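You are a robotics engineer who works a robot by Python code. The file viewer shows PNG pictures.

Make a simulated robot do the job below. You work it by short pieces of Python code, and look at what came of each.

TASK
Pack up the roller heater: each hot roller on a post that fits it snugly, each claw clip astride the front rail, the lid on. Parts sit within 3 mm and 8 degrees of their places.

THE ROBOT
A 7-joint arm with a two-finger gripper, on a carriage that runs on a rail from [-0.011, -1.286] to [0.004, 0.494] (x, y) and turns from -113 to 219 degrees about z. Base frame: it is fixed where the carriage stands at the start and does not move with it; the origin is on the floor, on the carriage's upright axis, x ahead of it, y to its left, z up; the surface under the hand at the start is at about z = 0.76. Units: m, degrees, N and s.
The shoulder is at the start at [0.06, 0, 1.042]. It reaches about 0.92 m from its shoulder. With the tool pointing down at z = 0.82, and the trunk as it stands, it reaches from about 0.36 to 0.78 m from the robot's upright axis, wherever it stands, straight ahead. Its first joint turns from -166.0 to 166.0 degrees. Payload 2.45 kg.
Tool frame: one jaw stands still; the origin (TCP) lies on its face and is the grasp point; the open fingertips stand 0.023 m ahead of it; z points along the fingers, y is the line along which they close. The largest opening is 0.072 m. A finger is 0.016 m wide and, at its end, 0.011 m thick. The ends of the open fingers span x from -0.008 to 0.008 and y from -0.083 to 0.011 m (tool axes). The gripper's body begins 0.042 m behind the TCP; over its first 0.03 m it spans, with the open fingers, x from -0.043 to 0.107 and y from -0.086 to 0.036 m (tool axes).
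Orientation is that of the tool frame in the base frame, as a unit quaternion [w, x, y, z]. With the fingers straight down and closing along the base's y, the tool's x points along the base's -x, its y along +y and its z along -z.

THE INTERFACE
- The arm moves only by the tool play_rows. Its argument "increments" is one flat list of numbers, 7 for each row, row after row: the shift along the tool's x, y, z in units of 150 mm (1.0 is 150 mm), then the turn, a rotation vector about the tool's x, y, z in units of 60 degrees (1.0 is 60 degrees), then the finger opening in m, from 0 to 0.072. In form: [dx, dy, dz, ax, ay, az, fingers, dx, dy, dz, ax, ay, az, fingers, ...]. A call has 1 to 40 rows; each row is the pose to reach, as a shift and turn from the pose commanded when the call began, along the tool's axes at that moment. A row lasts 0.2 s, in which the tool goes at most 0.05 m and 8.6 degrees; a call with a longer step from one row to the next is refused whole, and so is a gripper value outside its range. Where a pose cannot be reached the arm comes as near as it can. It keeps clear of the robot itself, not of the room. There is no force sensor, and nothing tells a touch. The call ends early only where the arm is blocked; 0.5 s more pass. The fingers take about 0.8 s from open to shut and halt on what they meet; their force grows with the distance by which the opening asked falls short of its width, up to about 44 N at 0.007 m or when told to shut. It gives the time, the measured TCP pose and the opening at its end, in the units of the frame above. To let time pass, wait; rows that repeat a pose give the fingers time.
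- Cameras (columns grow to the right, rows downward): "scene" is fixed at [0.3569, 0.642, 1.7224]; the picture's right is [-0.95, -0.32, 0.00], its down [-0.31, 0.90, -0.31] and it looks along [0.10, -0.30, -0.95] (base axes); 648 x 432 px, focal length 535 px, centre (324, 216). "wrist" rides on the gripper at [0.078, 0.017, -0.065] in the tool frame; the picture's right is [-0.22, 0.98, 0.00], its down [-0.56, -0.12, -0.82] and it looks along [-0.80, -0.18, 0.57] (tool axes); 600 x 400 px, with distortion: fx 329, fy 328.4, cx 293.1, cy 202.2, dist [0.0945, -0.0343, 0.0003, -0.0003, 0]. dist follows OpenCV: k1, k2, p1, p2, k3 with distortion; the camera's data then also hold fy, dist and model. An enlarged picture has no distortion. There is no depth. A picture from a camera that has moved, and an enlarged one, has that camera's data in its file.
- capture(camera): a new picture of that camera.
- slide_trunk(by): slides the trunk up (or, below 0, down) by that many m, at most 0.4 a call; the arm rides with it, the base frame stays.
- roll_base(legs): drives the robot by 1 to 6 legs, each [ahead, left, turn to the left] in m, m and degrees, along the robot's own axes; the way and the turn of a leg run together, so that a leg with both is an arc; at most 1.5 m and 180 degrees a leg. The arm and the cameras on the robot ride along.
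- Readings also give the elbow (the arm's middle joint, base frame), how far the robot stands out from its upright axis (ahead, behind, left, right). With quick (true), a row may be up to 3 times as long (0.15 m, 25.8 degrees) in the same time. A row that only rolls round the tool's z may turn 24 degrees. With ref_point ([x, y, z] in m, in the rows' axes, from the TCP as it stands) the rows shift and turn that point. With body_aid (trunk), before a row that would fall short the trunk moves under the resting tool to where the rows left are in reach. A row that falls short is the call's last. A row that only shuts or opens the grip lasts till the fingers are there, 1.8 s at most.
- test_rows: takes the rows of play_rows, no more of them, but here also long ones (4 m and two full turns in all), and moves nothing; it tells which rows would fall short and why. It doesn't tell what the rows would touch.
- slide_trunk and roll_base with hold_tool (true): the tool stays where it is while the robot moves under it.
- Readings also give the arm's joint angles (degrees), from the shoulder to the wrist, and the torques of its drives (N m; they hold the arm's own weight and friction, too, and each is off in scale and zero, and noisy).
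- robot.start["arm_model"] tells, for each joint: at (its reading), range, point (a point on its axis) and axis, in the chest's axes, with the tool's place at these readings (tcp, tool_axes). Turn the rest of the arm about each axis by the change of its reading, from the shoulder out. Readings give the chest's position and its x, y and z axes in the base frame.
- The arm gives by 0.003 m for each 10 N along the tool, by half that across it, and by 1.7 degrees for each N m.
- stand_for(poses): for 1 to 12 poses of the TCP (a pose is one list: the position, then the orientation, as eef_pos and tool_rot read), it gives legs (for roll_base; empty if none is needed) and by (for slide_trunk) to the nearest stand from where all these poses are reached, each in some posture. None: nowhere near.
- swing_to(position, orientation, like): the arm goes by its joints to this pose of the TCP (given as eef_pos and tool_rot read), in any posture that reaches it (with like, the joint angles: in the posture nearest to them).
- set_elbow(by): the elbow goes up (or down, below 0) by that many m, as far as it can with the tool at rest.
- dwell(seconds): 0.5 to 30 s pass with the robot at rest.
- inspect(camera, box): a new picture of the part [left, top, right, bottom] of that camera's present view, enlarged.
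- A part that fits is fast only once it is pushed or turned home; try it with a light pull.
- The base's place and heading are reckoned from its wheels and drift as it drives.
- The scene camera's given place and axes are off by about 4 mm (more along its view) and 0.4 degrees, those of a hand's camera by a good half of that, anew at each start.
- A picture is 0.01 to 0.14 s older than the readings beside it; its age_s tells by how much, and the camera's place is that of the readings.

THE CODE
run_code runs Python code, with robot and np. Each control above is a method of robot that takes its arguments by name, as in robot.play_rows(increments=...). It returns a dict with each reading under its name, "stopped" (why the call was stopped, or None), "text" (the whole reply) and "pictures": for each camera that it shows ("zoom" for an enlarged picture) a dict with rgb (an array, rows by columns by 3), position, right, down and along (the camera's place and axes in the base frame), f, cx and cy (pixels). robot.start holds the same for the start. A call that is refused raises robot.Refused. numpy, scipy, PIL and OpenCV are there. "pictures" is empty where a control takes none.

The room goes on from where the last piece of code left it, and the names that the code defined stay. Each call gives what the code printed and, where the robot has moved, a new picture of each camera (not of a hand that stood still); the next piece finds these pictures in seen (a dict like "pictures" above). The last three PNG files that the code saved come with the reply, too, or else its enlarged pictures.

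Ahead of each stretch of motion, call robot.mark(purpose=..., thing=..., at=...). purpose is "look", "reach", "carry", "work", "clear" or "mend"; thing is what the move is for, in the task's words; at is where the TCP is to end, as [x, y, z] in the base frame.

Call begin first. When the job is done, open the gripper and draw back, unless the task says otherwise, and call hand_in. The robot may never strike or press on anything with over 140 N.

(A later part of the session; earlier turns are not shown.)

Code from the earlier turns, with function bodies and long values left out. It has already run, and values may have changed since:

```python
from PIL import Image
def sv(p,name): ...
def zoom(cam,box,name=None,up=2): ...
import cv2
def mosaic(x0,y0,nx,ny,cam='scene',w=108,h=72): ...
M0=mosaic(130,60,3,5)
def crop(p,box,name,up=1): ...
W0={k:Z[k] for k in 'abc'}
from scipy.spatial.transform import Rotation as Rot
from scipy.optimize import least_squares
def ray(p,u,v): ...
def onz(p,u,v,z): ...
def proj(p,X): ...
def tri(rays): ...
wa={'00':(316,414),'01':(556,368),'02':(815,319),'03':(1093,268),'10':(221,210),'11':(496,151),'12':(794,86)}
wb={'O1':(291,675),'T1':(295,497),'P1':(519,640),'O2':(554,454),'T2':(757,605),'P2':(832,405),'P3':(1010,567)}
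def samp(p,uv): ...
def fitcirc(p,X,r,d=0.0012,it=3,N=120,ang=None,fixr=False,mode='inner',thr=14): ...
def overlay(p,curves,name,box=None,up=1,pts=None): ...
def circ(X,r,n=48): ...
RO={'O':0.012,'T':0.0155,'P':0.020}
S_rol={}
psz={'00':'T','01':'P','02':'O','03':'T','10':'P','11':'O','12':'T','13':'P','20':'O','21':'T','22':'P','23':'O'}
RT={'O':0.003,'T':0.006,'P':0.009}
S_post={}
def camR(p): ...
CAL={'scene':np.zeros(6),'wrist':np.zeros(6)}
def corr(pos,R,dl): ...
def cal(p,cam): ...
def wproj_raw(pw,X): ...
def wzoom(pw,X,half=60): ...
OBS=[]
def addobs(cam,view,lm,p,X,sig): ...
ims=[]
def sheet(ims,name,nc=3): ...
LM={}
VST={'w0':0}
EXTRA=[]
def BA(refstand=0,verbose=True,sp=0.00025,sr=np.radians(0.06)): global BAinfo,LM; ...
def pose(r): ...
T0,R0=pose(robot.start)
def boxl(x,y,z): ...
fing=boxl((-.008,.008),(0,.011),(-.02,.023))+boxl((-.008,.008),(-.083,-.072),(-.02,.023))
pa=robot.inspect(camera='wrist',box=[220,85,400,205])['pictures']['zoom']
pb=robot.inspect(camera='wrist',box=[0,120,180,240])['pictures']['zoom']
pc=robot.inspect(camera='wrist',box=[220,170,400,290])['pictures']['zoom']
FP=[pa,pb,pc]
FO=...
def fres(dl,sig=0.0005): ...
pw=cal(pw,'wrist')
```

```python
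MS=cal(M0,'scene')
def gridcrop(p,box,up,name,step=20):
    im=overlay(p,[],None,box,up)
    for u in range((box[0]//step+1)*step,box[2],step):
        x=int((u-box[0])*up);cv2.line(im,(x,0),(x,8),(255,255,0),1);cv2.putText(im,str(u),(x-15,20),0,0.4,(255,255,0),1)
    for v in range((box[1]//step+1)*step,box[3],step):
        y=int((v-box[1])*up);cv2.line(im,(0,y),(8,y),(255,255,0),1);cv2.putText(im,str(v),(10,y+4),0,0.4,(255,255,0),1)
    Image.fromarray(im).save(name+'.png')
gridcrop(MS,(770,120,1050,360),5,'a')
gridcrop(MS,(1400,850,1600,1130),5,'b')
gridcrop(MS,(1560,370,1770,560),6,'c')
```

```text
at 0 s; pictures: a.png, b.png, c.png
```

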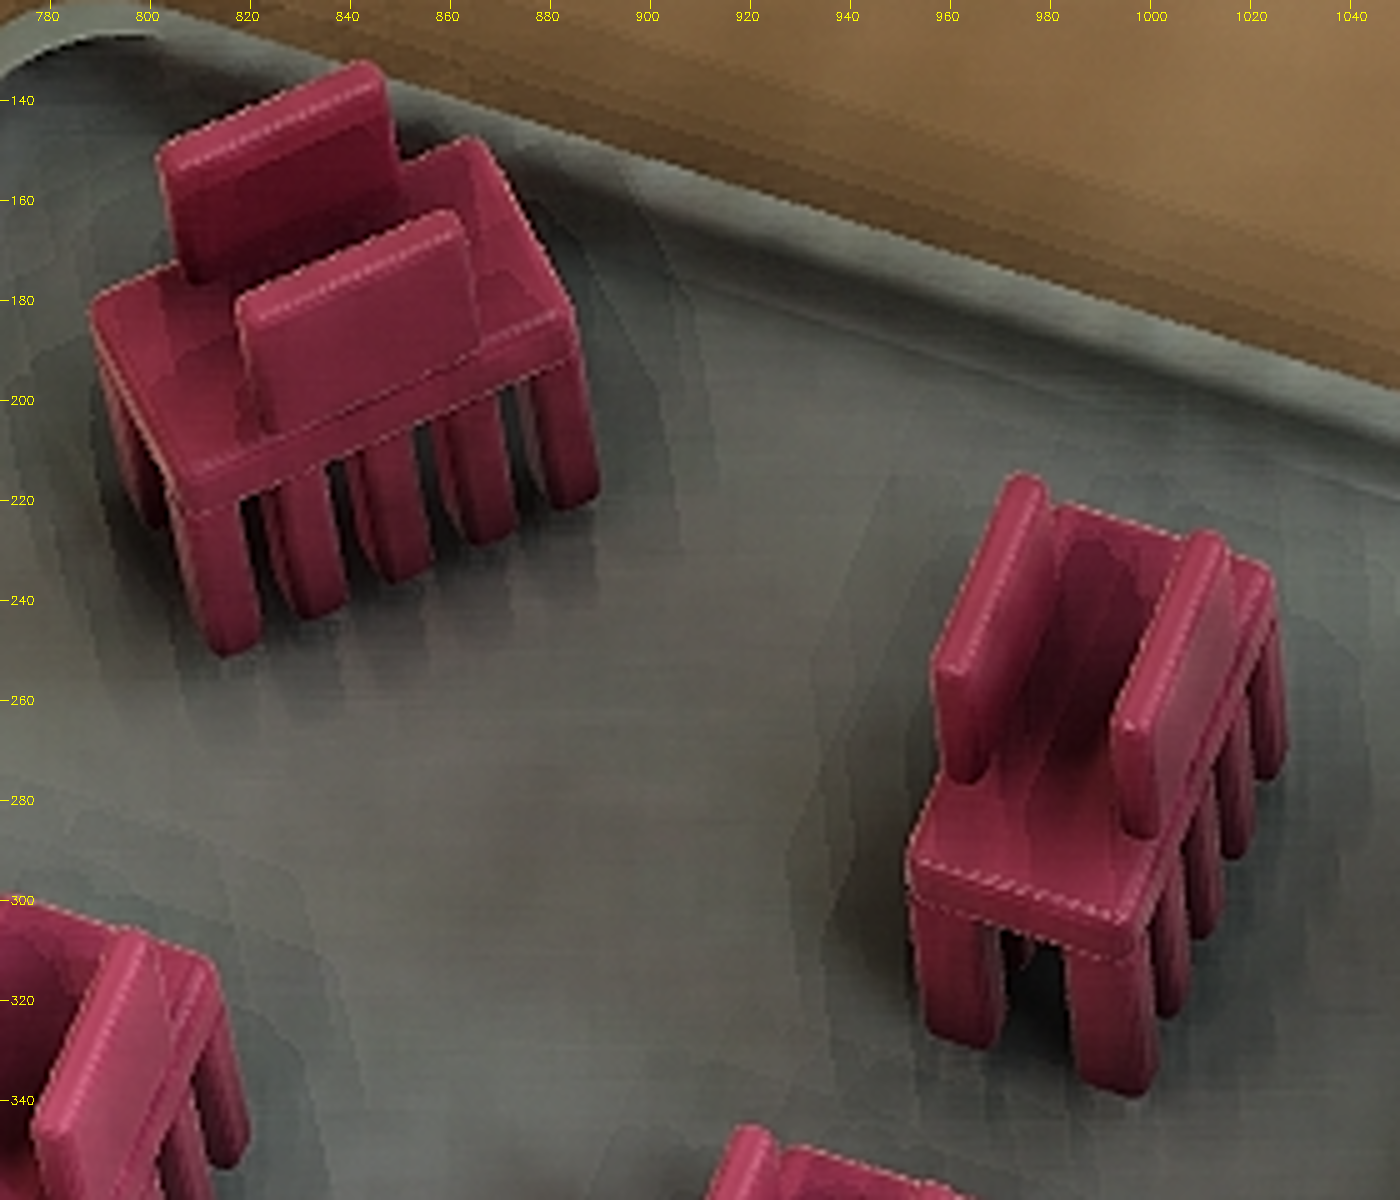

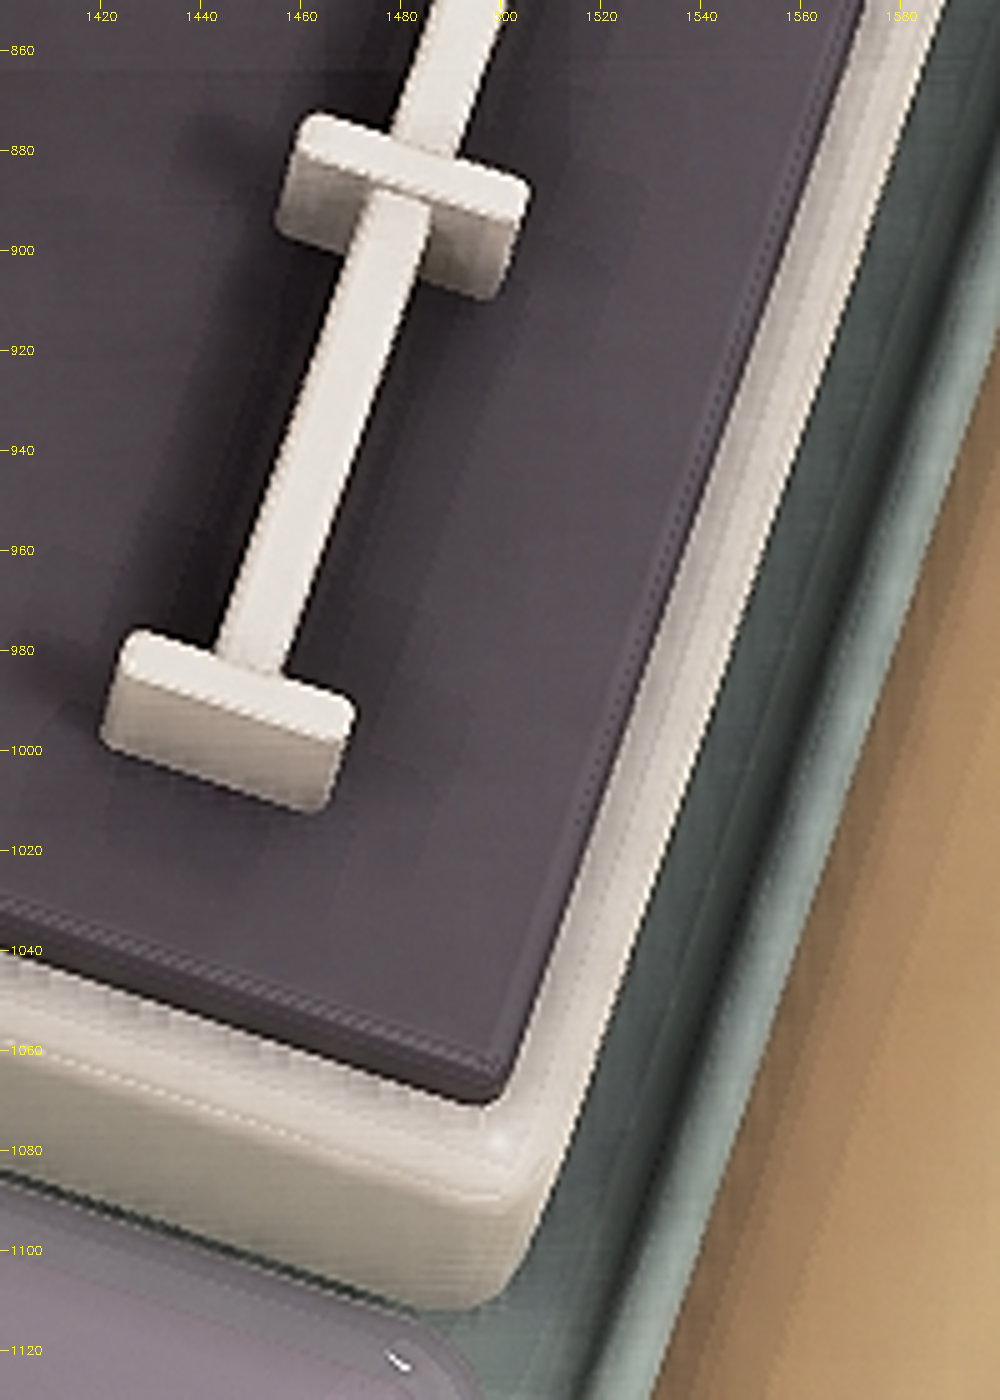

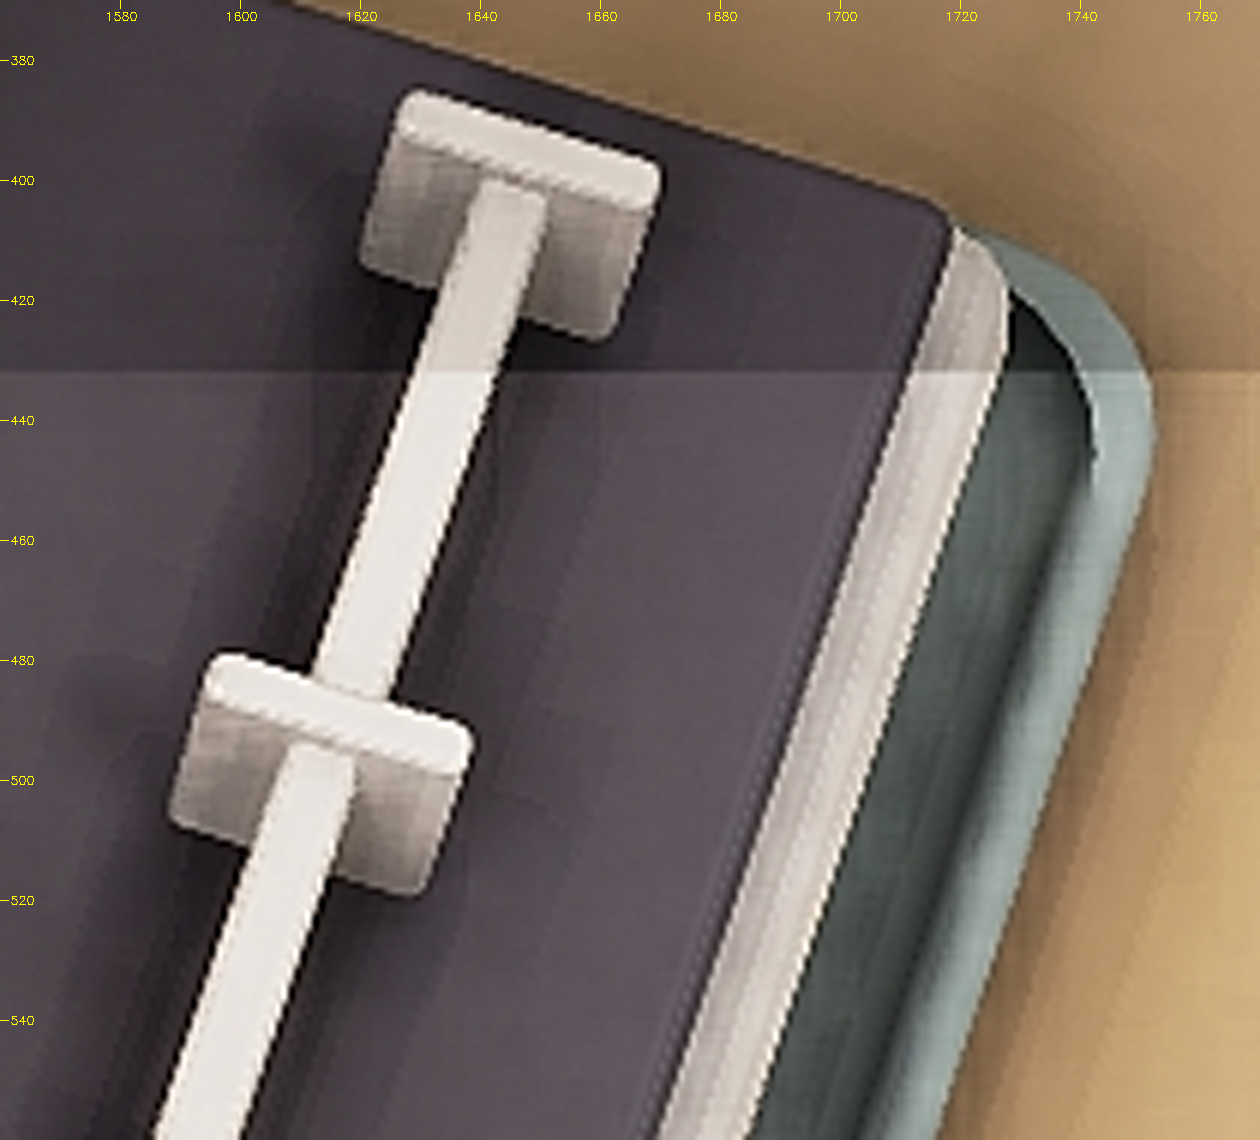

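```python
def edgez(p,X,r,zr,ang):
    # height at which the arc of radius r under X meets the strongest edge
    th=np.radians(np.linspace(*ang,40));e=np.stack([np.cos(th),np.sin(th),0*th],-1)
    zs=np.arange(*zr,0.0002);sc=[]
    for z in zs:
        c=np.array([X[0],X[1],z]);a,_=samp(p,proj(p,c+e*(r-0.0003)));b,_=samp(p,proj(p,c+e*(r+0.0003)))
        sc.append(np.linalg.norm(a-b,axis=1).mean())
    return zs[np.argmax(sc)],max(sc)
for k in ['O1','O2','T1','T2','P1','P2','P4','O4']:
    a=np.degrees(np.arctan2(0.642-LM[k][1],0.357-LM[k][0]))
    print(k,edgez(MS,LM[k],RO[k[0]],(0.74,0.78),(a-50,a+50)))
RP={'O':.005,'T':.008,'P':.011}
for k in ['00','01','12','13','22','21']:
    a=np.degrees(np.arctan2(0.642-LM[k][1],0.357-LM[k][0]))
    print(k,edgez(MS,LM[k],RP[psz[k]],(0.79,0.82),(a-50,a+50)))
def height(p,uvb,uvt,zb):
    B=onz(p,*uvb,zb)
    o=least_squares(lambda z:proj(p,[B[0],B[1],z[0]])-np.array(uvt),[zb+0.01],x_scale=1e-3);return B,o.x[0]-zb,o.fun
zp=0.805
print('div0',height(MS,(1620+.5,414.5),(1626,392),zp),height(MS,(1661,427.5),(1669,406),zp))
print('div6',height(MS,(1420,999),(1424,985),zp),height(MS,(1464,1013.5),(1469,999.5),zp))
for uv in [(1153,231),(901,864),(1501,1064),(1719,405)]: print('plate',onz(MS,*uv,zp))
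print('clip',height(MS,(999.5,340.5),(997,304.5),0.76),height(MS,(956,327),(952,291),0.76))
```

```text
O1 (np.float64(0.7627999999999975), np.float32(90.24213))
O2 (np.float64(0.7627999999999975), np.float32(75.61243))
T1 (np.float64(0.7627999999999975), np.float32(96.900955))
T2 (np.float64(0.7627999999999975), np.float32(69.00575))
P1 (np.float64(0.7627999999999975), np.float32(111.059326))
P2 (np.float64(0.7627999999999975), np.float32(82.51019))
P4 (np.float64(0.7625999999999975), np.float32(55.830017))
O4 (np.float64(0.7623999999999975), np.float32(51.11625))
00 (np.float64(0.8047999999999984), np.float32(31.883453))
01 (np.float64(0.8047999999999984), np.float32(26.265955))
12 (np.float64(0.8061999999999983), np.float32(30.458843))
13 (np.float64(0.8061999999999983), np.float32(20.842903))
22 (np.float64(0.8045999999999984), np.float32(40.21226))
21 (np.float64(0.8045999999999984), np.float32(46.836044))
div0 (array([0.3731, 0.1481, 0.805 ]), np.float64(0.014970542008028054), array([1.0477, 0.3091])) (array([0.3597, 0.1483, 0.805 ]), np.float64(0.014815252203891793), array([-0.9434, -0.3053]))
div6 (array([0.3738, 0.3536, 0.805 ]), np.float64(0.014249161427863588), array([-0.2513, -0.067 ])) (array([0.3601, 0.3535, 0.805 ]), np.float64(0.01453876505026308), array([-0.5237, -0.1655]))
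plate [0.5348 0.1349 0.805 ]
plate [0.5351 0.3647 0.805 ]
plate [0.345  0.3648 0.805 ]
plate [0.3445 0.1346 0.805 ]
clip (array([0.5784, 0.1663, 0.76  ]), np.float64(0.024263565898383632), array([-0.9823,  0.0953])) (array([0.594 , 0.1663, 0.76  ]), np.float64(0.024134145890063685), array([-0.4042,  0.0495]))
at 0 s; pictures: none, as the robot has not moved
```

```python
ims=[]
for box in [[255,200,291,224],[356,234,392,258],[205,330,241,354],[318,372,354,396]]:
    p=robot.inspect(camera='scene',box=[box[0]-9,box[1]-6,box[2]+9,box[3]+6])['pictures']['zoom']
    im=np.asarray(p['rgb']).astype(float); lo,hi=np.percentile(im,2),np.percentile(im,98)
    ims.append(np.clip((im-lo)/(hi-lo)*255,0,255).astype(np.uint8)); print(p['f'],p['cx'],p['cy'])
sheet(ims,'a',2)
gridcrop(MS,(930,1250,1110,1530),4,'b')
qd=[0,0,1,0]
poses=[[.644,.626,.828]+qd,[.644,.626,.95]+qd,[.367,.175,.854]+qd,[.367,.275,.854]+qd,[.367,.342,.854]+qd,[.648,.15,.812]+qd,[.44,.5,.87]+qd,[.409,.3,.95]+qd]
print(robot.stand_for(poses=poses)['text'])
```

```text
6424.5 936.0 264.0
6424.5 -276.0 -144.0
6424.5 1536.0 -1296.0
6424.5 180.0 -1800.0
legs: [[0.0032, 0.3705, 0.0]]
by: 0.0
at 0 s; pictures: scene, wrist, a.png, b.png
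```

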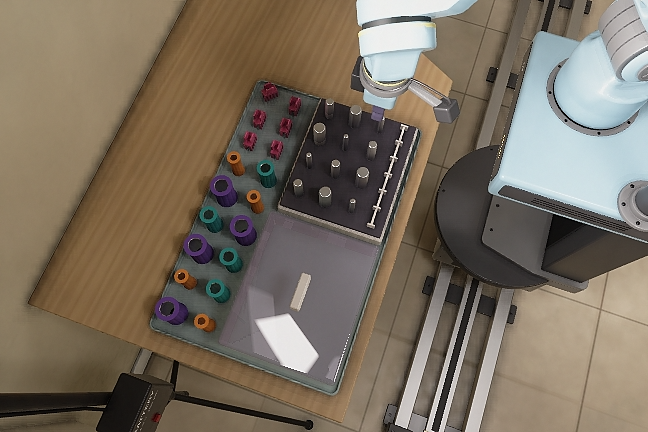

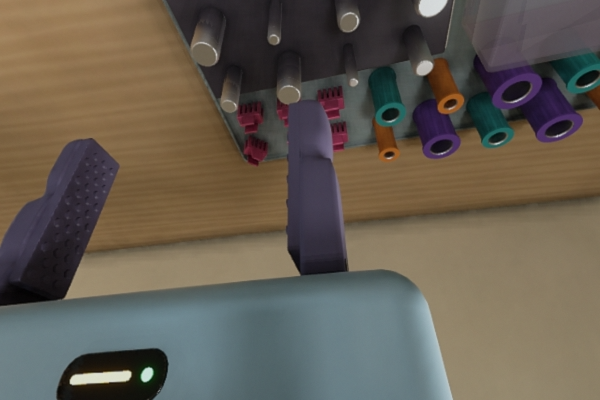

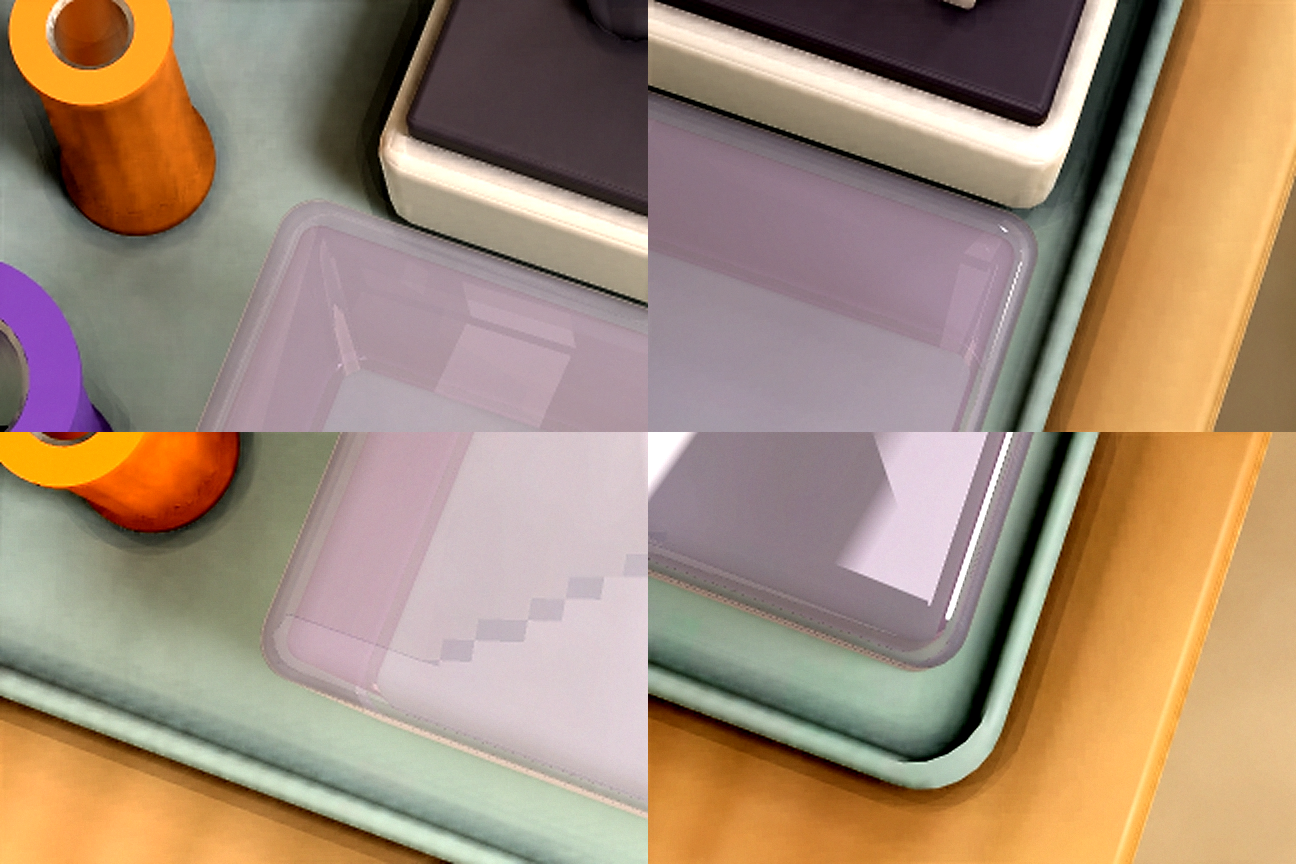

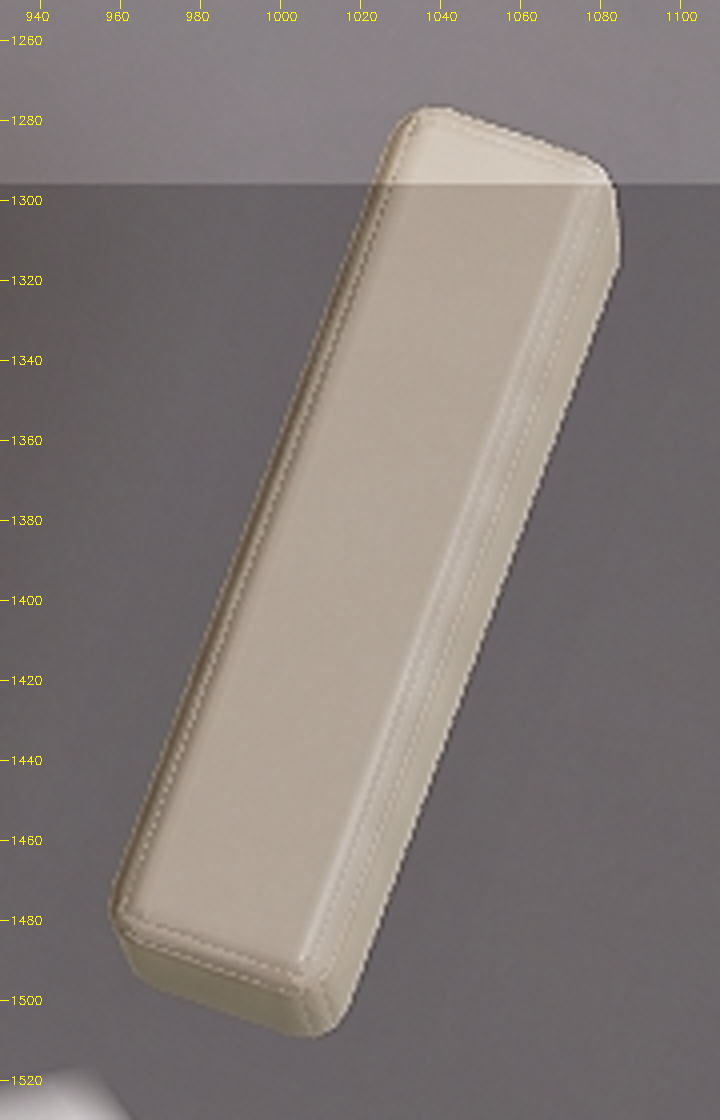

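```python
AM=robot.start['arm_model']
def FK(q):
    R=np.eye(3);t=np.zeros(3);pts=[]
    for i in range(7):
        a=np.array(AM['axis'][i]);a=a/np.linalg.norm(a);p=np.array(AM['point'][i])
        pts.append(R@p+t)
        Ri=Rot.from_rotvec(a*np.radians(q[i]-AM['at'][i])).as_matrix()
        t=t+R@(p-Ri@p);R=R@Ri
    return R@np.array(AM['tcp'])+t,R@np.array(AM['tool_axes']).T,pts
RD=np.diag([-1.,1,-1])
def Rt(yaw=0,tilt=0):  # yaw about base z, tilt>0 raises the camera side
    return Rot.from_euler('z',yaw,degrees=True).as_matrix()@Rot.from_euler('y',tilt,degrees=True).as_matrix()@RD
def IK(P,R,chest,q0=None):
    q0=np.array(q0 if q0 is not None else [0,18,0,110,0,54,0],float)
    def f(q):
        p,Q,_=FK(q);return np.r_[(p+chest-P)*1000,np.degrees(Rot.from_matrix(Q.T@R).as_rotvec())*3,q[2]*0.02]
    o=least_squares(f,q0);return o.x.round(1),np.abs(o.fun[:6]).max().round(2)
print(Rt(0,12))
for yb in (0.28,0.37):
    ch=np.array([0.002,yb,1.041])
    for P,R in [((.644,.626,.828),Rt()),((.644,.626,.95),Rt()),((.367,.342,.854),Rt()),((.367,.275,.854),Rt()),((.367,.342,.92),Rt()),((.367,.342,.92),Rt(0,12)),((.648,.15,.812),Rt()),((.409,.34,.95),Rt()),((.44,.5,.87),Rt(90)),((.44,.5,.87),Rt(-90))]:
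        print(yb,P,*IK(np.array(P),R,ch))
# lid
def lz(i,u,v):
    c=[(936,264),(-276,-144),(1536,-1296),(180,-1800)][i];return (u-c[0])/2+M0['cx'],(v-c[1])/2+M0['cy']
print('lid corner tri',tri([ray(MS,*lz(0,312,200)),ray(cal(W0['b'],'wrist'),714/2,319/2)]))
for z in (0.835,0.84):
    print(z,[onz(MS,*lz(*a),z) for a in [(0,302,190),(1,1047-648,222),(2,252,668-432),(3,958-648,682-432)]])
print('inner floor corner',onz(MS,*lz(0,347,372),0.7628),onz(MS,*lz(1,965-648,357),0.7628))
print(height(MS,(1014,1511),(1008,1497),0.84))
for uv in [(1033,1275),(1083,1291),(1008,1497),(957,1481)]: print(onz(MS,*uv,0.862))
```

```text
[[-0.9781  0.     -0.2079]
 [ 0.      1.      0.    ]
 [ 0.2079  0.     -0.9781]]
0.28 (0.644, 0.626, 0.828) [-30.7  67.2  -0.   57.6 -17.6  64.7  13.1] 0.0
0.28 (0.644, 0.626, 0.95) [-30.7  57.9   0.   55.3 -22.4  78.9   8.4] 0.0
0.28 (0.367, 0.342, 0.854) [-11.5  33.7  -0.  143.5  -0.9   3.3  10.7] 0.0
0.28 (0.367, 0.275, 0.854) [  0.9  33.5   0.  144.6  -0.6   2.2  -1.4] 0.0
0.28 (0.367, 0.342, 0.92) [-11.5  21.9  -0.  142.4  -4.6  18.1   6.9] 0.0
0.28 (0.367, 0.342, 0.92) [-10.3  25.2  -0.  136.   -5.   35.6  -2.7] 0.0
0.28 (0.648, 0.15, 0.812) [ 12.5  58.4   0.   82.4 -11.9  45.5 -24.4] 0.0
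0.28 (0.409, 0.34, 0.95) [ -9.8  20.5   0.  134.   -7.5  29.5   2.3] 0.0
0.28 (0.44, 0.5, 0.87) [-30.2  38.   -0.  119.9  -6.5  25.6 -66.3] 0.0
0.28 (0.44, 0.5, 0.87) [-30.2  38.   -0.  119.9  -6.5  25.6 113.7] 0.0
0.37 (0.644, 0.626, 0.828) [-23.7  61.   -0.   72.3 -14.4  54.5   9.3] 0.0
0.37 (0.644, 0.626, 0.95) [-23.7  50.9   0.   70.4 -18.9  68.9   4.8] 0.0
0.37 (0.367, 0.342, 0.854) [  5.2  33.5   0.  144.4  -0.7   2.4  -5.8] 0.0
0.37 (0.367, 0.275, 0.854) [ 17.3  34.    0.  142.   -1.2   4.7 -18.4] 0.0
0.37 (0.367, 0.342, 0.92) [  5.2  21.5   0.  143.3  -4.4  17.5  -9.6] 0.0
0.37 (0.367, 0.342, 0.92) [  4.7  24.9   0.  136.8 -10.9  35.2 -11.9] 0.0
0.37 (0.648, 0.15, 0.812) [ 20.6  61.4   0.   75.  -13.4  50.8 -33.9] 0.0
0.37 (0.409, 0.34, 0.95) [  4.9  20.2  -0.  134.7  -7.4  29.1 -12.3] 0.0
0.37 (0.44, 0.5, 0.87) [-19.   35.4   0.  127.2  -5.1  20.1 -76.1] 0.0
0.37 (0.44, 0.5, 0.87) [-19.   35.4   0.  127.2  -5.1  20.1 103.9] 0.0
lid corner tri (array([0.537 , 0.392 , 0.8425]), [np.float64(0.0002481712513702492), np.float64(0.00024817125137044214)])
0.835 [array([0.5403, 0.3891, 0.835 ]), array([0.3403, 0.3894, 0.835 ]), array([0.5411, 0.6314, 0.835 ]), array([0.3397, 0.6315, 0.835 ])]
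0.84 [array([0.5392, 0.3905, 0.84  ]), array([0.3404, 0.3908, 0.84  ]), array([0.5401, 0.6315, 0.84  ]), array([0.3398, 0.6316, 0.84  ])]
inner floor corner [0.5379 0.3942 0.7628] [0.3446 0.3934 0.7628]
(array([0.433 , 0.5402, 0.84  ]), np.float64(0.02759365048516005), array([ 1.5411, -0.4747]))
[0.4481 0.4811 0.862 ]
[0.4338 0.4807 0.862 ]
[0.4339 0.5398 0.862 ]
[0.4482 0.5403 0.862 ]
at 0 s; pictures: none, as the robot has not moved
```

```python
for ps in ([poses[0]],[poses[1]],poses[2:5]): print(robot.stand_for(poses=ps)['text'].replace('\n',' '))
def q_of(R):
    x,y,z,w=Rot.from_matrix(R).as_quat();return [w,x,y,z]
ST={'r':robot.start,'P':T0.copy(),'R':R0.copy(),'g':0.072}   # P,R: commanded pose as tracked
LOG=[]
def mk_rows(poses,P0,R0_):
    inc=[]
    for P,R,g in poses:
        inc+=list(R0_.T@(P-P0)/0.15)+list(np.degrees(Rot.from_matrix(R0_.T@R).as_rotvec())/60)+[float(np.clip(g,0,0.072))]
    return [float(a) for a in inc]
def path(wps,vmax=0.04,acc=0.018,rad=0.03,vend=None,wmax=7.5,g_span=(0.1,0.8),r_span=(0.0,1.0),R1=None,g1=None,start=None):
    """rows through the points wps (corners rounded), easing in and out; turn and fingers change on the way"""
    P0,R0_,g0=start or (ST['P'],ST['R'],ST['g'])
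    R1=R0_ if R1 is None else R1; g1=g0 if g1 is None else g1
    pts=[np.array(P0)]+[np.array(w,float) for w in wps]
    rads=rad if hasattr(rad,'__len__') else [rad]*(len(pts)-2)
    dense=[pts[0]]
    for i in range(1,len(pts)-1):
        a,b,c=pts[i-1:i+2];la,lc=np.linalg.norm(a-b),np.linalg.norm(c-b)
        ra=min(rads[i-1],la*(1 if i==1 else .5));rc=min(rads[i-1],lc*(1 if i==len(pts)-2 else .5))
        A=b+(a-b)/max(la,1e-9)*ra;C=b+(c-b)/max(lc,1e-9)*rc
        for t in np.linspace(0,1,12): dense.append((1-t)**2*A+2*t*(1-t)*b+t*t*C)
    dense.append(pts[-1]);dense=np.array(dense)
    s=np.r_[0,np.cumsum(np.linalg.norm(np.diff(dense,axis=0),axis=1)+1e-12)];L=s[-1]
    rv=Rot.from_matrix(R0_.T@R1).as_rotvec();ang=np.degrees(np.linalg.norm(rv))
    if ang>1e-3: vmax=min(vmax,max(L,1e-4)*(r_span[1]-r_span[0])*wmax/ang)
    ss=np.linspace(0,L,400);v=np.minimum(vmax,np.minimum(np.sqrt(2*acc*(ss+1e-4)),np.sqrt(2*acc*(L-ss+1e-4))))
    if vend:
        for (a,b,vv) in vend:   # slow stretch from a to b (m; below 0 counted from the end)
            a=L+a if a<0 else a;b=L+b if b<=0 else b
            v=np.minimum(v,np.sqrt(vv**2+2*acc*np.maximum(np.maximum(a-ss,ss-b),0)))
    t=np.r_[0,np.cumsum(np.diff(ss)/((v[1:]+v[:-1])/2))];n=max(1,int(np.ceil(t[-1])))
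    sk=np.interp(np.arange(1,n+1)/n*t[-1],t,ss);out=[]
    for a in sk:
        P=np.array([np.interp(a,s,dense[:,i]) for i in range(3)]);u=a/max(L,1e-12)
        fr=np.clip((u-r_span[0])/(r_span[1]-r_span[0]),0,1)
        out.append((P,R0_@Rot.from_rotvec(rv*fr).as_matrix(),g1 if u>=g_span[0] else g0))
    out[-1]=(pts[-1],R1,g1)
    return out
def play(rows,test=False,**kw):
    inc=mk_rows(rows,ST['P'],ST['R'])
    if test: return robot.test_rows(increments=inc)['text']
    r=robot.play_rows(increments=inc,**kw)
    ST.update(r=r,P=np.array(rows[-1][0]),R=rows[-1][1],g=rows[-1][2])
    P,R=pose(r);e=(P-ST['P'])*1e3;er=np.degrees(Rot.from_matrix(R@ST['R'].T).as_rotvec())
    LOG.append((ST['P'].copy(),ST['R'].copy(),P,R))
    print(f"t={r['t']} n={len(rows)} pos={P} err mm={e.round(1)} deg={er.round(2)} grip={r['gripper_width']} stopped={r['stopped']}")
    return r
rows=path([(0.6,0.3,0.95),(0.6,0.3,0.87)],R1=Rt(),g1=0.03)
for P,R,g in rows: print(P,g)
```

```text
legs: [[0.0042, 0.4911, 0.0]] by: 0.0
legs: [[0.0042, 0.4911, 0.0]] by: 0.0
legs: [] by: 0.0
[0.4137 0.2505 1.0334] 0.072
[0.4362 0.2565 1.0233] 0.03
[0.4689 0.2651 1.0087] 0.03
[0.5021 0.274  0.9938] 0.03
[0.5352 0.2828 0.979 ] 0.03
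[0.5684 0.2916 0.9642] 0.03
[0.5957 0.2988 0.9411] 0.03
[0.6   0.3   0.905] 0.03
[0.6    0.3    0.8796] 0.03
[0.6  0.3  0.87] 0.03
at 0 s; pictures: scene, wrist
```

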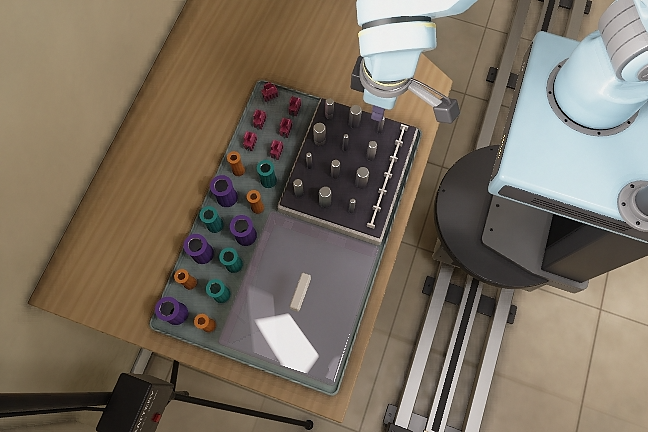

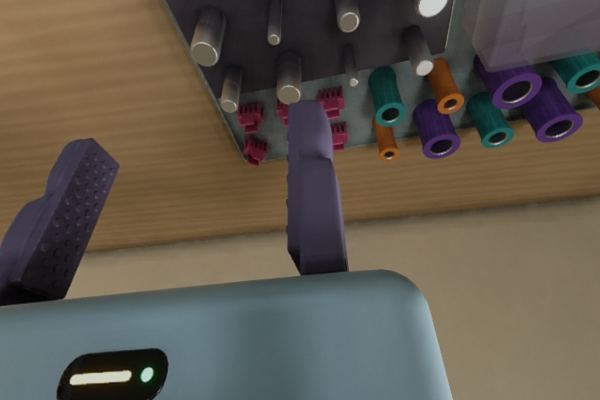

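```python
p=zoom('scene',[0,290,330,432],'a')
sc=cal(robot.start['pictures']['scene'],'scene')
for uv in [(310,425),(140,405),(100,404),(0,405)]:
    print(uv,[onz(sc,*uv,z) for z in (0,0.4,0.76,1.0)])
```

```text
(310, 425) [array([0.3598, 0.7493, 0.    ]), array([0.3588, 0.7245, 0.4   ]), array([0.3579, 0.7021, 0.76  ]), array([0.3573, 0.6871, 1.    ])]
(140, 405) [array([0.8657, 0.8659, 0.    ]), array([0.7472, 0.8139, 0.4   ]), array([0.6406, 0.7672, 0.76  ]), array([0.5695, 0.736 , 1.    ])]
(100, 404) [array([0.9814, 0.9033, 0.    ]), array([0.8361, 0.8426, 0.4   ]), array([0.7053, 0.7881, 0.76  ]), array([0.6181, 0.7517, 1.    ])]
(0, 405) [array([1.2662, 1.0057, 0.    ]), array([1.0548, 0.9212, 0.4   ]), array([0.8644, 0.8453, 0.76  ]), array([0.7376, 0.7946, 1.    ])]
at 0 s; pictures: a.png
```

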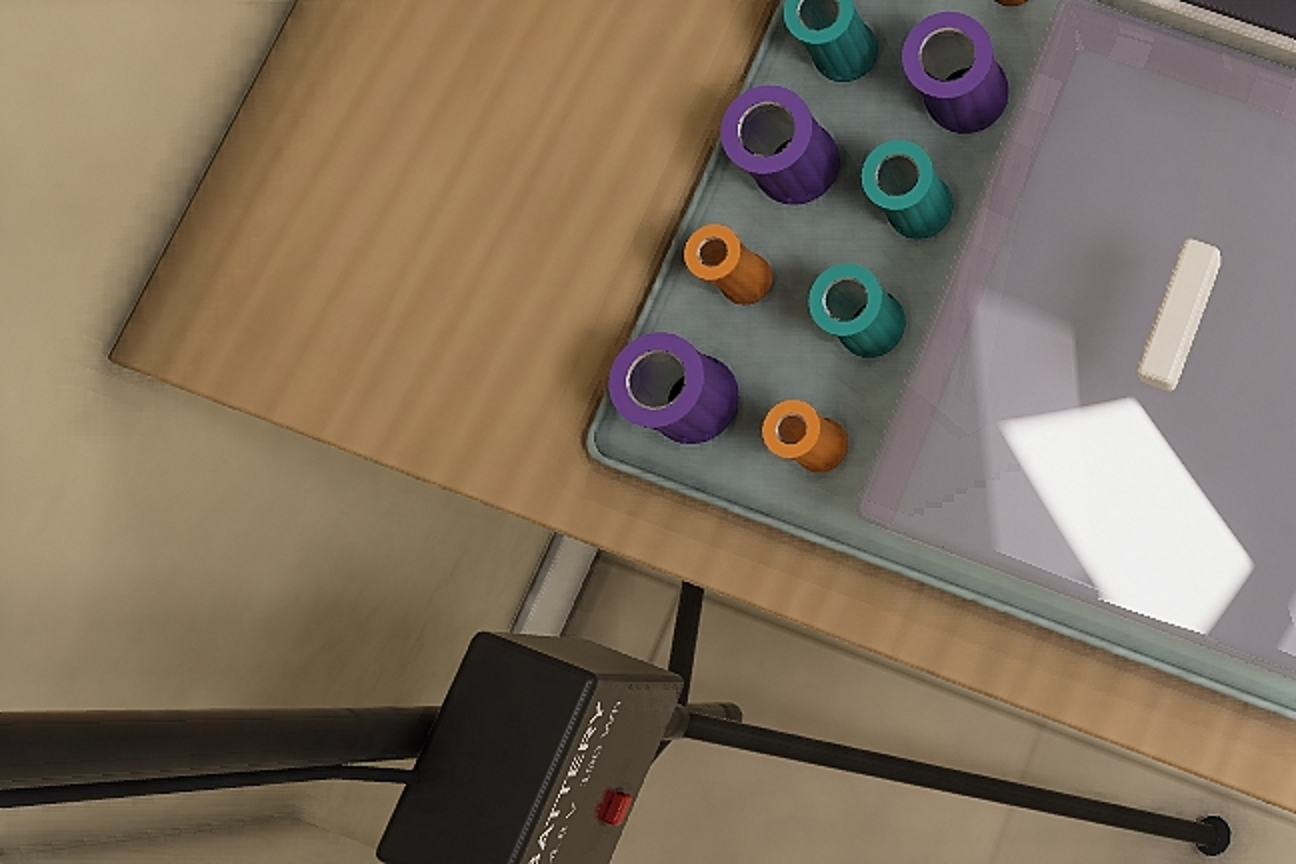

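```python
robot.mark(purpose='reach',thing='small hot roller',at=[0.5815,0.62,0.825])
r=robot.roll_base(legs=[[0.0032,0.37,0.0]])
print(r['text'])
ST['r']=r;ST['P'],ST['R']=pose(r)
```

```text
t: 2.6
eef_pos: [0.4066, 0.6271, 1.0364]
tool_rot: [0.0, -0.002, 1.0, 0.002]
gripper_width: 0.072
joint angles: [-27.7, 18.4, 9.7, 115.5, -18.4, 54.0, 25.5]
joint torques: [1.33, -13.73, -1.96, -6.87, -0.29, 0.05, 0.33]
elbow: [0.2035, 0.4629, 1.416]
trunk travel left (down, up): [-0.525, 0.065]
robot x, y, heading: [0.0078, 0.3762, 0.1]
stands out: [0.464, 0.228, 0.326, 1.877]
chest position: [0.0034, 0.379, 1.0415]
chest axes: [[1.0, 0.0032, -0.0001], [-0.0032, 1.0, -0.0002], [0.0001, 0.0002, 1.0]]
at 3 s; pictures: scene, wrist
```

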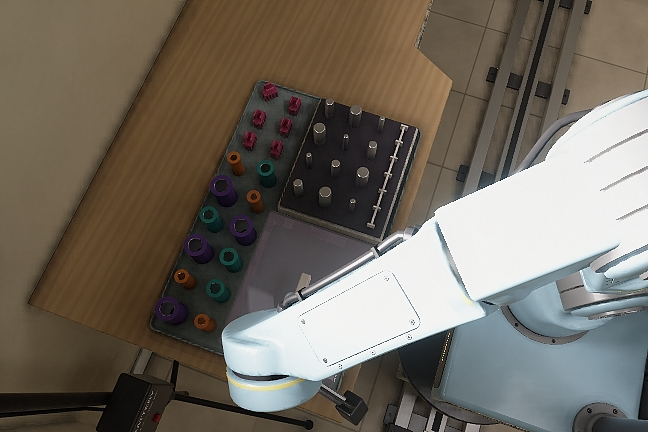

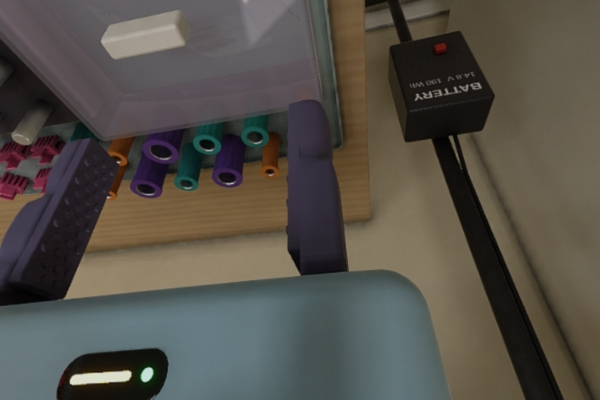

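```python
M1=mosaic(230,72,2,3)
GONE=set();FILLED={}
def coarse(p,X,r,rng,step=0.0005):
    th=np.linspace(0,2*np.pi,36,endpoint=False);e=np.stack([np.cos(th),np.sin(th),0*th],-1)
    g=np.arange(-rng,rng+1e-9,step);D=np.stack(np.meshgrid(g,g,[0.]),-1).reshape(-1,1,3)
    a,o1=samp(p,proj(p,X+D+e*(r-0.0006)));b,o2=samp(p,proj(p,X+D+e*(r+0.0006)))
    med=np.median(a,1,keepdims=True)
    sc=(np.minimum(np.linalg.norm(a-b,axis=2),40)-np.minimum(np.linalg.norm(a-med,axis=2),40)).mean(1)
    return X+D[np.argmax(sc),0]
def hidden(X,pw,held=None):
    # by the fingers or the gripper's body
    P,R=ST['P'],ST['R'];o=R.T@(pw['position']-P);x=R.T@(X-P);g=ST['r']['gripper_width']
    pts=o+np.linspace(0,1,400)[:,None]*(x-o)
    inx=(np.abs(pts[:,0])<0.0095)&(pts[:,2]<0.0235)
    h=inx&(((pts[:,1]>-0.0005)&(pts[:,1]<0.014))|((pts[:,1]<-g+0.0005)&(pts[:,1]>-g-0.014)))
    if held: h|=(np.hypot(pts[:,0],pts[:,1]+g/2)<held+0.0005)&(pts[:,2]>-0.001)&(pts[:,2]<0.063)
    return h.any()
def look(view,rng=0.003,held=None,show='a',stand=1,qmin=0.6,maxd=0.36):
    VST[view]=stand
    pw=cal(robot.capture(camera='wrist')['pictures']['wrist'],'wrist');ims=[];out={}
    for k in sorted(LM):
        if k in GONE or k in FILLED: continue
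        X=LM[k];r=RO[k[0]] if k[0] in 'OTP' else RT[psz[k]]
        uv,dep=wproj_raw(pw,circ(X,r+0.001,16))
        if dep.min()<0.03 or dep.max()>maxd or uv[:,0].min()<3 or uv[:,0].max()>597 or uv[:,1].min()<3 or uv[:,1].max()>270: continue
        if sum(hidden(c,pw,held) for c in circ(X,r,16)[:16])>4: continue
        half=max(50,np.ptp(uv[:,0])*0.75,np.ptp(uv[:,1])*1.1)
        p=wzoom(pw,X,int(half))
        try:
            X1=coarse(p,X,r,rng);X1,r1,q,_=fitcirc(p,X1,r,d=0.0012 if r>0.01 else 0.0009)
        except Exception as e: continue
        good=q>=qmin and abs(r1-r)<0.0004
        if good: addobs('wrist',view,k,p,X1,0.0005 if k[0] in 'OTP' else 0.0008);out[k]=(X1-X)[:2]*1e3
        im=cv2.resize(overlay(p,[circ(X1,r1)],None),(300,200));cv2.putText(im,f'{k} {q:.2f} {r1*1e3:.2f} {"" if good else "X"}',(3,15),0,0.5,(255,255,0),1);ims.append(im)
    print(view,{k:tuple(map(float,v.round(1))) for k,v in out.items()})
    if show and ims: sheet(ims,show,4)
    return out
_=look('w1',rng=0.009)
```

```text
w1 {'03': (1.4, 0.1)}
at 3 s; pictures: a.png
```

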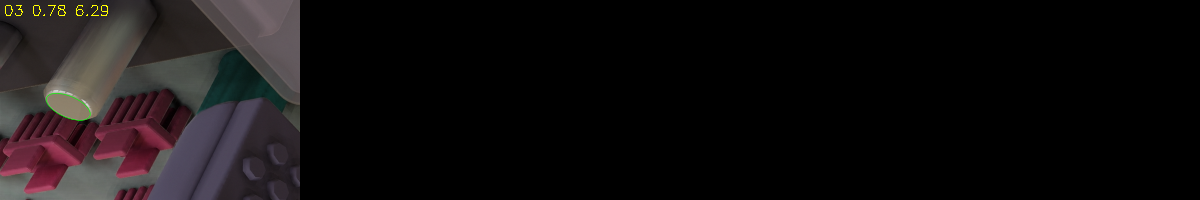

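```python
OBS[:]=[o for o in OBS if o[1]!='w1']
_=look('w1',rng=0.006,maxd=0.6)
BA(refstand=1)
for k in ['00','23','O1','O4','P4']: print(k,LM[k])
```

```text
w1 {'03': (1.4, 0.1), 'P1': (0.7, 0.9), 'P2': (0.8, 0.6), 'P3': (0.6, 0.6), 'T2': (0.7, 0.8), 'T3': (0.8, 0.5), 'T4': (0.7, 0.4)}
scene [ 0.9253 -0.331   0.4656] [-0.2466 -0.0562 -0.3578]
wrist [1.967  2.1282 3.0446] [0.1399 0.0023 0.0369] sd [0.4321 0.4039 0.8871] [0.1104 0.1618 0.1237]
grid [ 0.5108  0.1655 -0.0007  0.0502  0.0562  0.8572  0.8253] sd [0.0021 0.004  0.0035 0.0004 0.0005 0.0022 0.0025]
stand [ 0.0016 -0.0001  0.0013]
s0 23 rms 0.39 [0. 0. 0.] [0. 0. 0.]
w0 14 rms 0.33 [ 0.   -0.01  0.02] [ 0.034  0.    -0.008]
w1 7 rms 0.21 [ 0.    0.01 -0.02] [-0.02  -0.01   0.013]
00 [0.5108 0.1655 0.8572]
23 [0.4104 0.3343 0.8572]
O1 [0.6444 0.315  0.8253]
O4 [0.5823 0.6062 0.8253]
P4 [0.6446 0.6062 0.8253]
at 3 s; pictures: a.png
```

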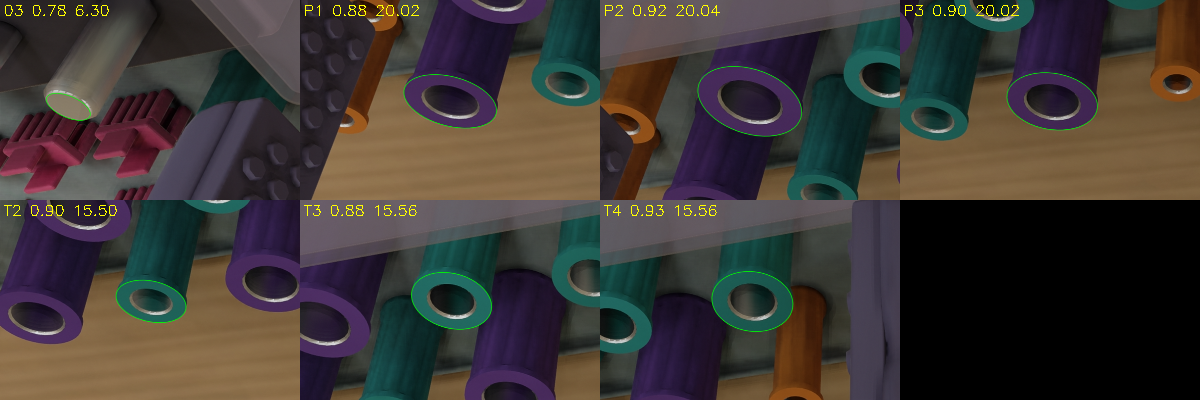

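```python
GAP=0.0015
def grasp_pt(k): return np.array([LM[k][0],LM[k][1]+RO[k[0]],LM[k][2]])
k='O4';G=grasp_pt(k)+[0,GAP,0]
robot.mark(purpose='reach',thing='small hot roller',at=list(G))
r=play(path([G+[0,0,0.085],G+[0,0,0.04]],R1=Rt(),g1=2*RO[k[0]]+0.007))
_=look('w2')
BA(refstand=1)
for k in ['00','23','O1','O4','P4']: print(k,LM[k])
```

```text
t=5.0 n=9 pos=[0.5835 0.6199 0.8683] err mm=[1.2 0.2 3. ] deg=[0.23 0.   0.23] grip=0.0303 stopped=None
w2 {'O4': (-2.1, -2.0), 'T4': (-2.2, -1.8)}
scene [0.1078 0.9593 3.7938] [-0.1995  0.1402 -0.1125]
wrist [2.5026 2.4385 3.5563] [ 0.2786 -0.311   0.1234] sd [0.3866 0.3844 0.8675] [0.0857 0.1117 0.1021]
grid [ 0.5071  0.1659 -0.0056  0.05    0.056   0.8577  0.8255] sd [0.0012 0.0013 0.0026 0.0001 0.0002 0.0009 0.0009]
stand [-0.001   0.0007  0.0013]
s0 23 rms 0.4 [0. 0. 0.] [0. 0. 0.]
w0 14 rms 0.35 [ 0.   -0.01  0.  ] [0.021 0.012 0.015]
w1 7 rms 0.39 [-0.21 -0.13 -0.02] [ 0.025 -0.074  0.016]
w2 2 rms 0.33 [0.2  0.14 0.01] [-0.023  0.03  -0.019]
00 [0.5071 0.1659 0.8577]
23 [0.408  0.3346 0.8577]
O1 [0.6408 0.3141 0.8255]
O4 [0.5805 0.6044 0.8255]
P4 [0.6424 0.6041 0.8255]
at 5 s; pictures: scene, wrist, a.png
```

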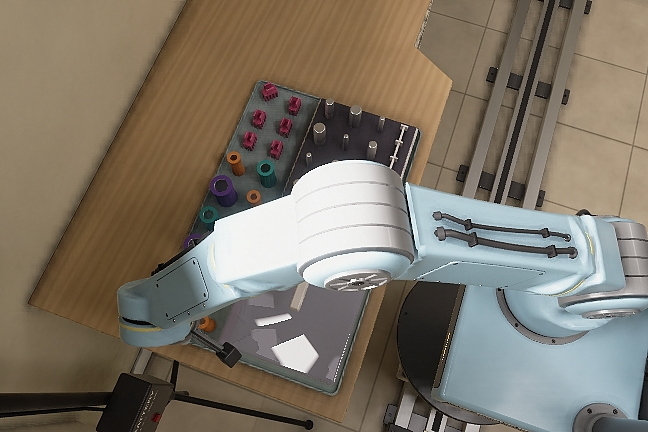

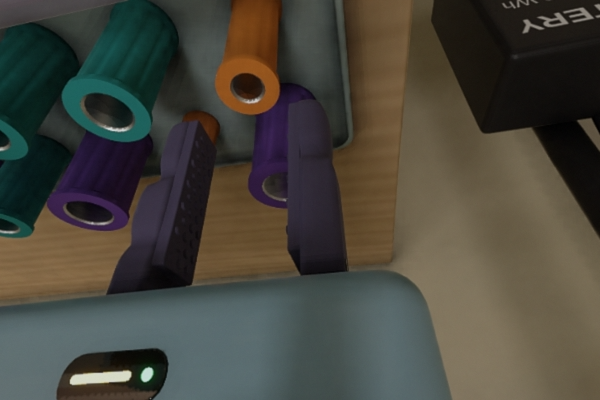

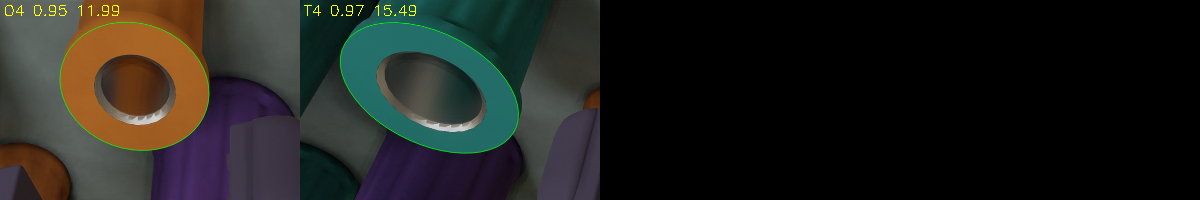

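```python
print(r['text'])
pw0=robot.start['pictures']['wrist']
CM=R0.T@camR(pw0);CP=R0.T@(pw0['position']-T0)
# mount as designed: the picture's right has no tool z part
def tool_from_cam(p):
    pos,Rc=p['nom'] if 'nom' in p else (np.array(p['position']),camR(p))
    R=Rc@CM.T;return pos-R@CP,R
for v in ['w0','w1','w2']:
    o=[o for o in OBS if o[1]==v][0];R=o[4]@CM.T;print(v,o[3]-R@CP,np.degrees(Rot.from_matrix(R@RD.T).as_rotvec()))
for i in range(3):
    p=robot.capture(camera='wrist');print({k:v for k,v in p.items() if k in('eef_pos','tool_rot','t')},tool_from_cam(p['pictures']['wrist'])[0])
p=cal(robot.inspect(camera='wrist',box=[120,40,390,220])['pictures']['zoom'],'wrist')
T,R=tool_from_cam(p);g=r['gripper_width']
def fingers(g): return boxl((-.008,.008),(0,.011),(-.02,.023))+boxl((-.008,.008),(-g-.011,-g),(-.02,.023))
overlay(p,[T+c@R.T for c in fingers(g)]+[circ(LM['O4'],.012),circ(LM['O4']-[0,0,.062],.012)],'a',up=2)
print('roller in tool',R.T@(LM['O4']-T))
```

```text
t: 5.0
eef_pos: [0.5835, 0.6199, 0.8683]
tool_rot: [0.0, -0.002, 1.0, 0.002]
gripper_width: 0.0303
joint angles: [-20.7, 50.2, 6.1, 90.0, -19.4, 46.7, 17.9]
joint torques: [0.77, -23.38, -2.36, -6.37, -0.26, -0.03, 0.4]
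elbow: [0.3745, 0.5006, 1.2712]
joints allow a turn about the tool's z of: [260.0, -220.0]
trunk travel left (down, up): [-0.525, 0.065]
robot x, y, heading: [0.0011, 0.3802, 0.1]
stands out: [0.642, 0.228, 0.326, 1.877]
chest position: [0.0032, 0.3793, 1.0415]
chest axes: [[1.0, 0.0032, 0.0001], [-0.0032, 1.0, 0.0], [-0.0001, 0.0, 1.0]]
w0 [0.4052 0.2482 1.0372] [0.1146 0.1146 0.    ]
w1 [0.408  0.6303 1.0371] [0.1623 0.2183 0.2649]
w2 [0.5838 0.6211 0.8667] [0.1674 0.1696 0.1473]
{} [0.5838 0.6211 0.8667]
{} [0.5838 0.6211 0.8667]
{} [0.5838 0.6211 0.8667]
roller in tool [ 0.0032 -0.0168  0.0412]
at 5 s; pictures: a.png
```

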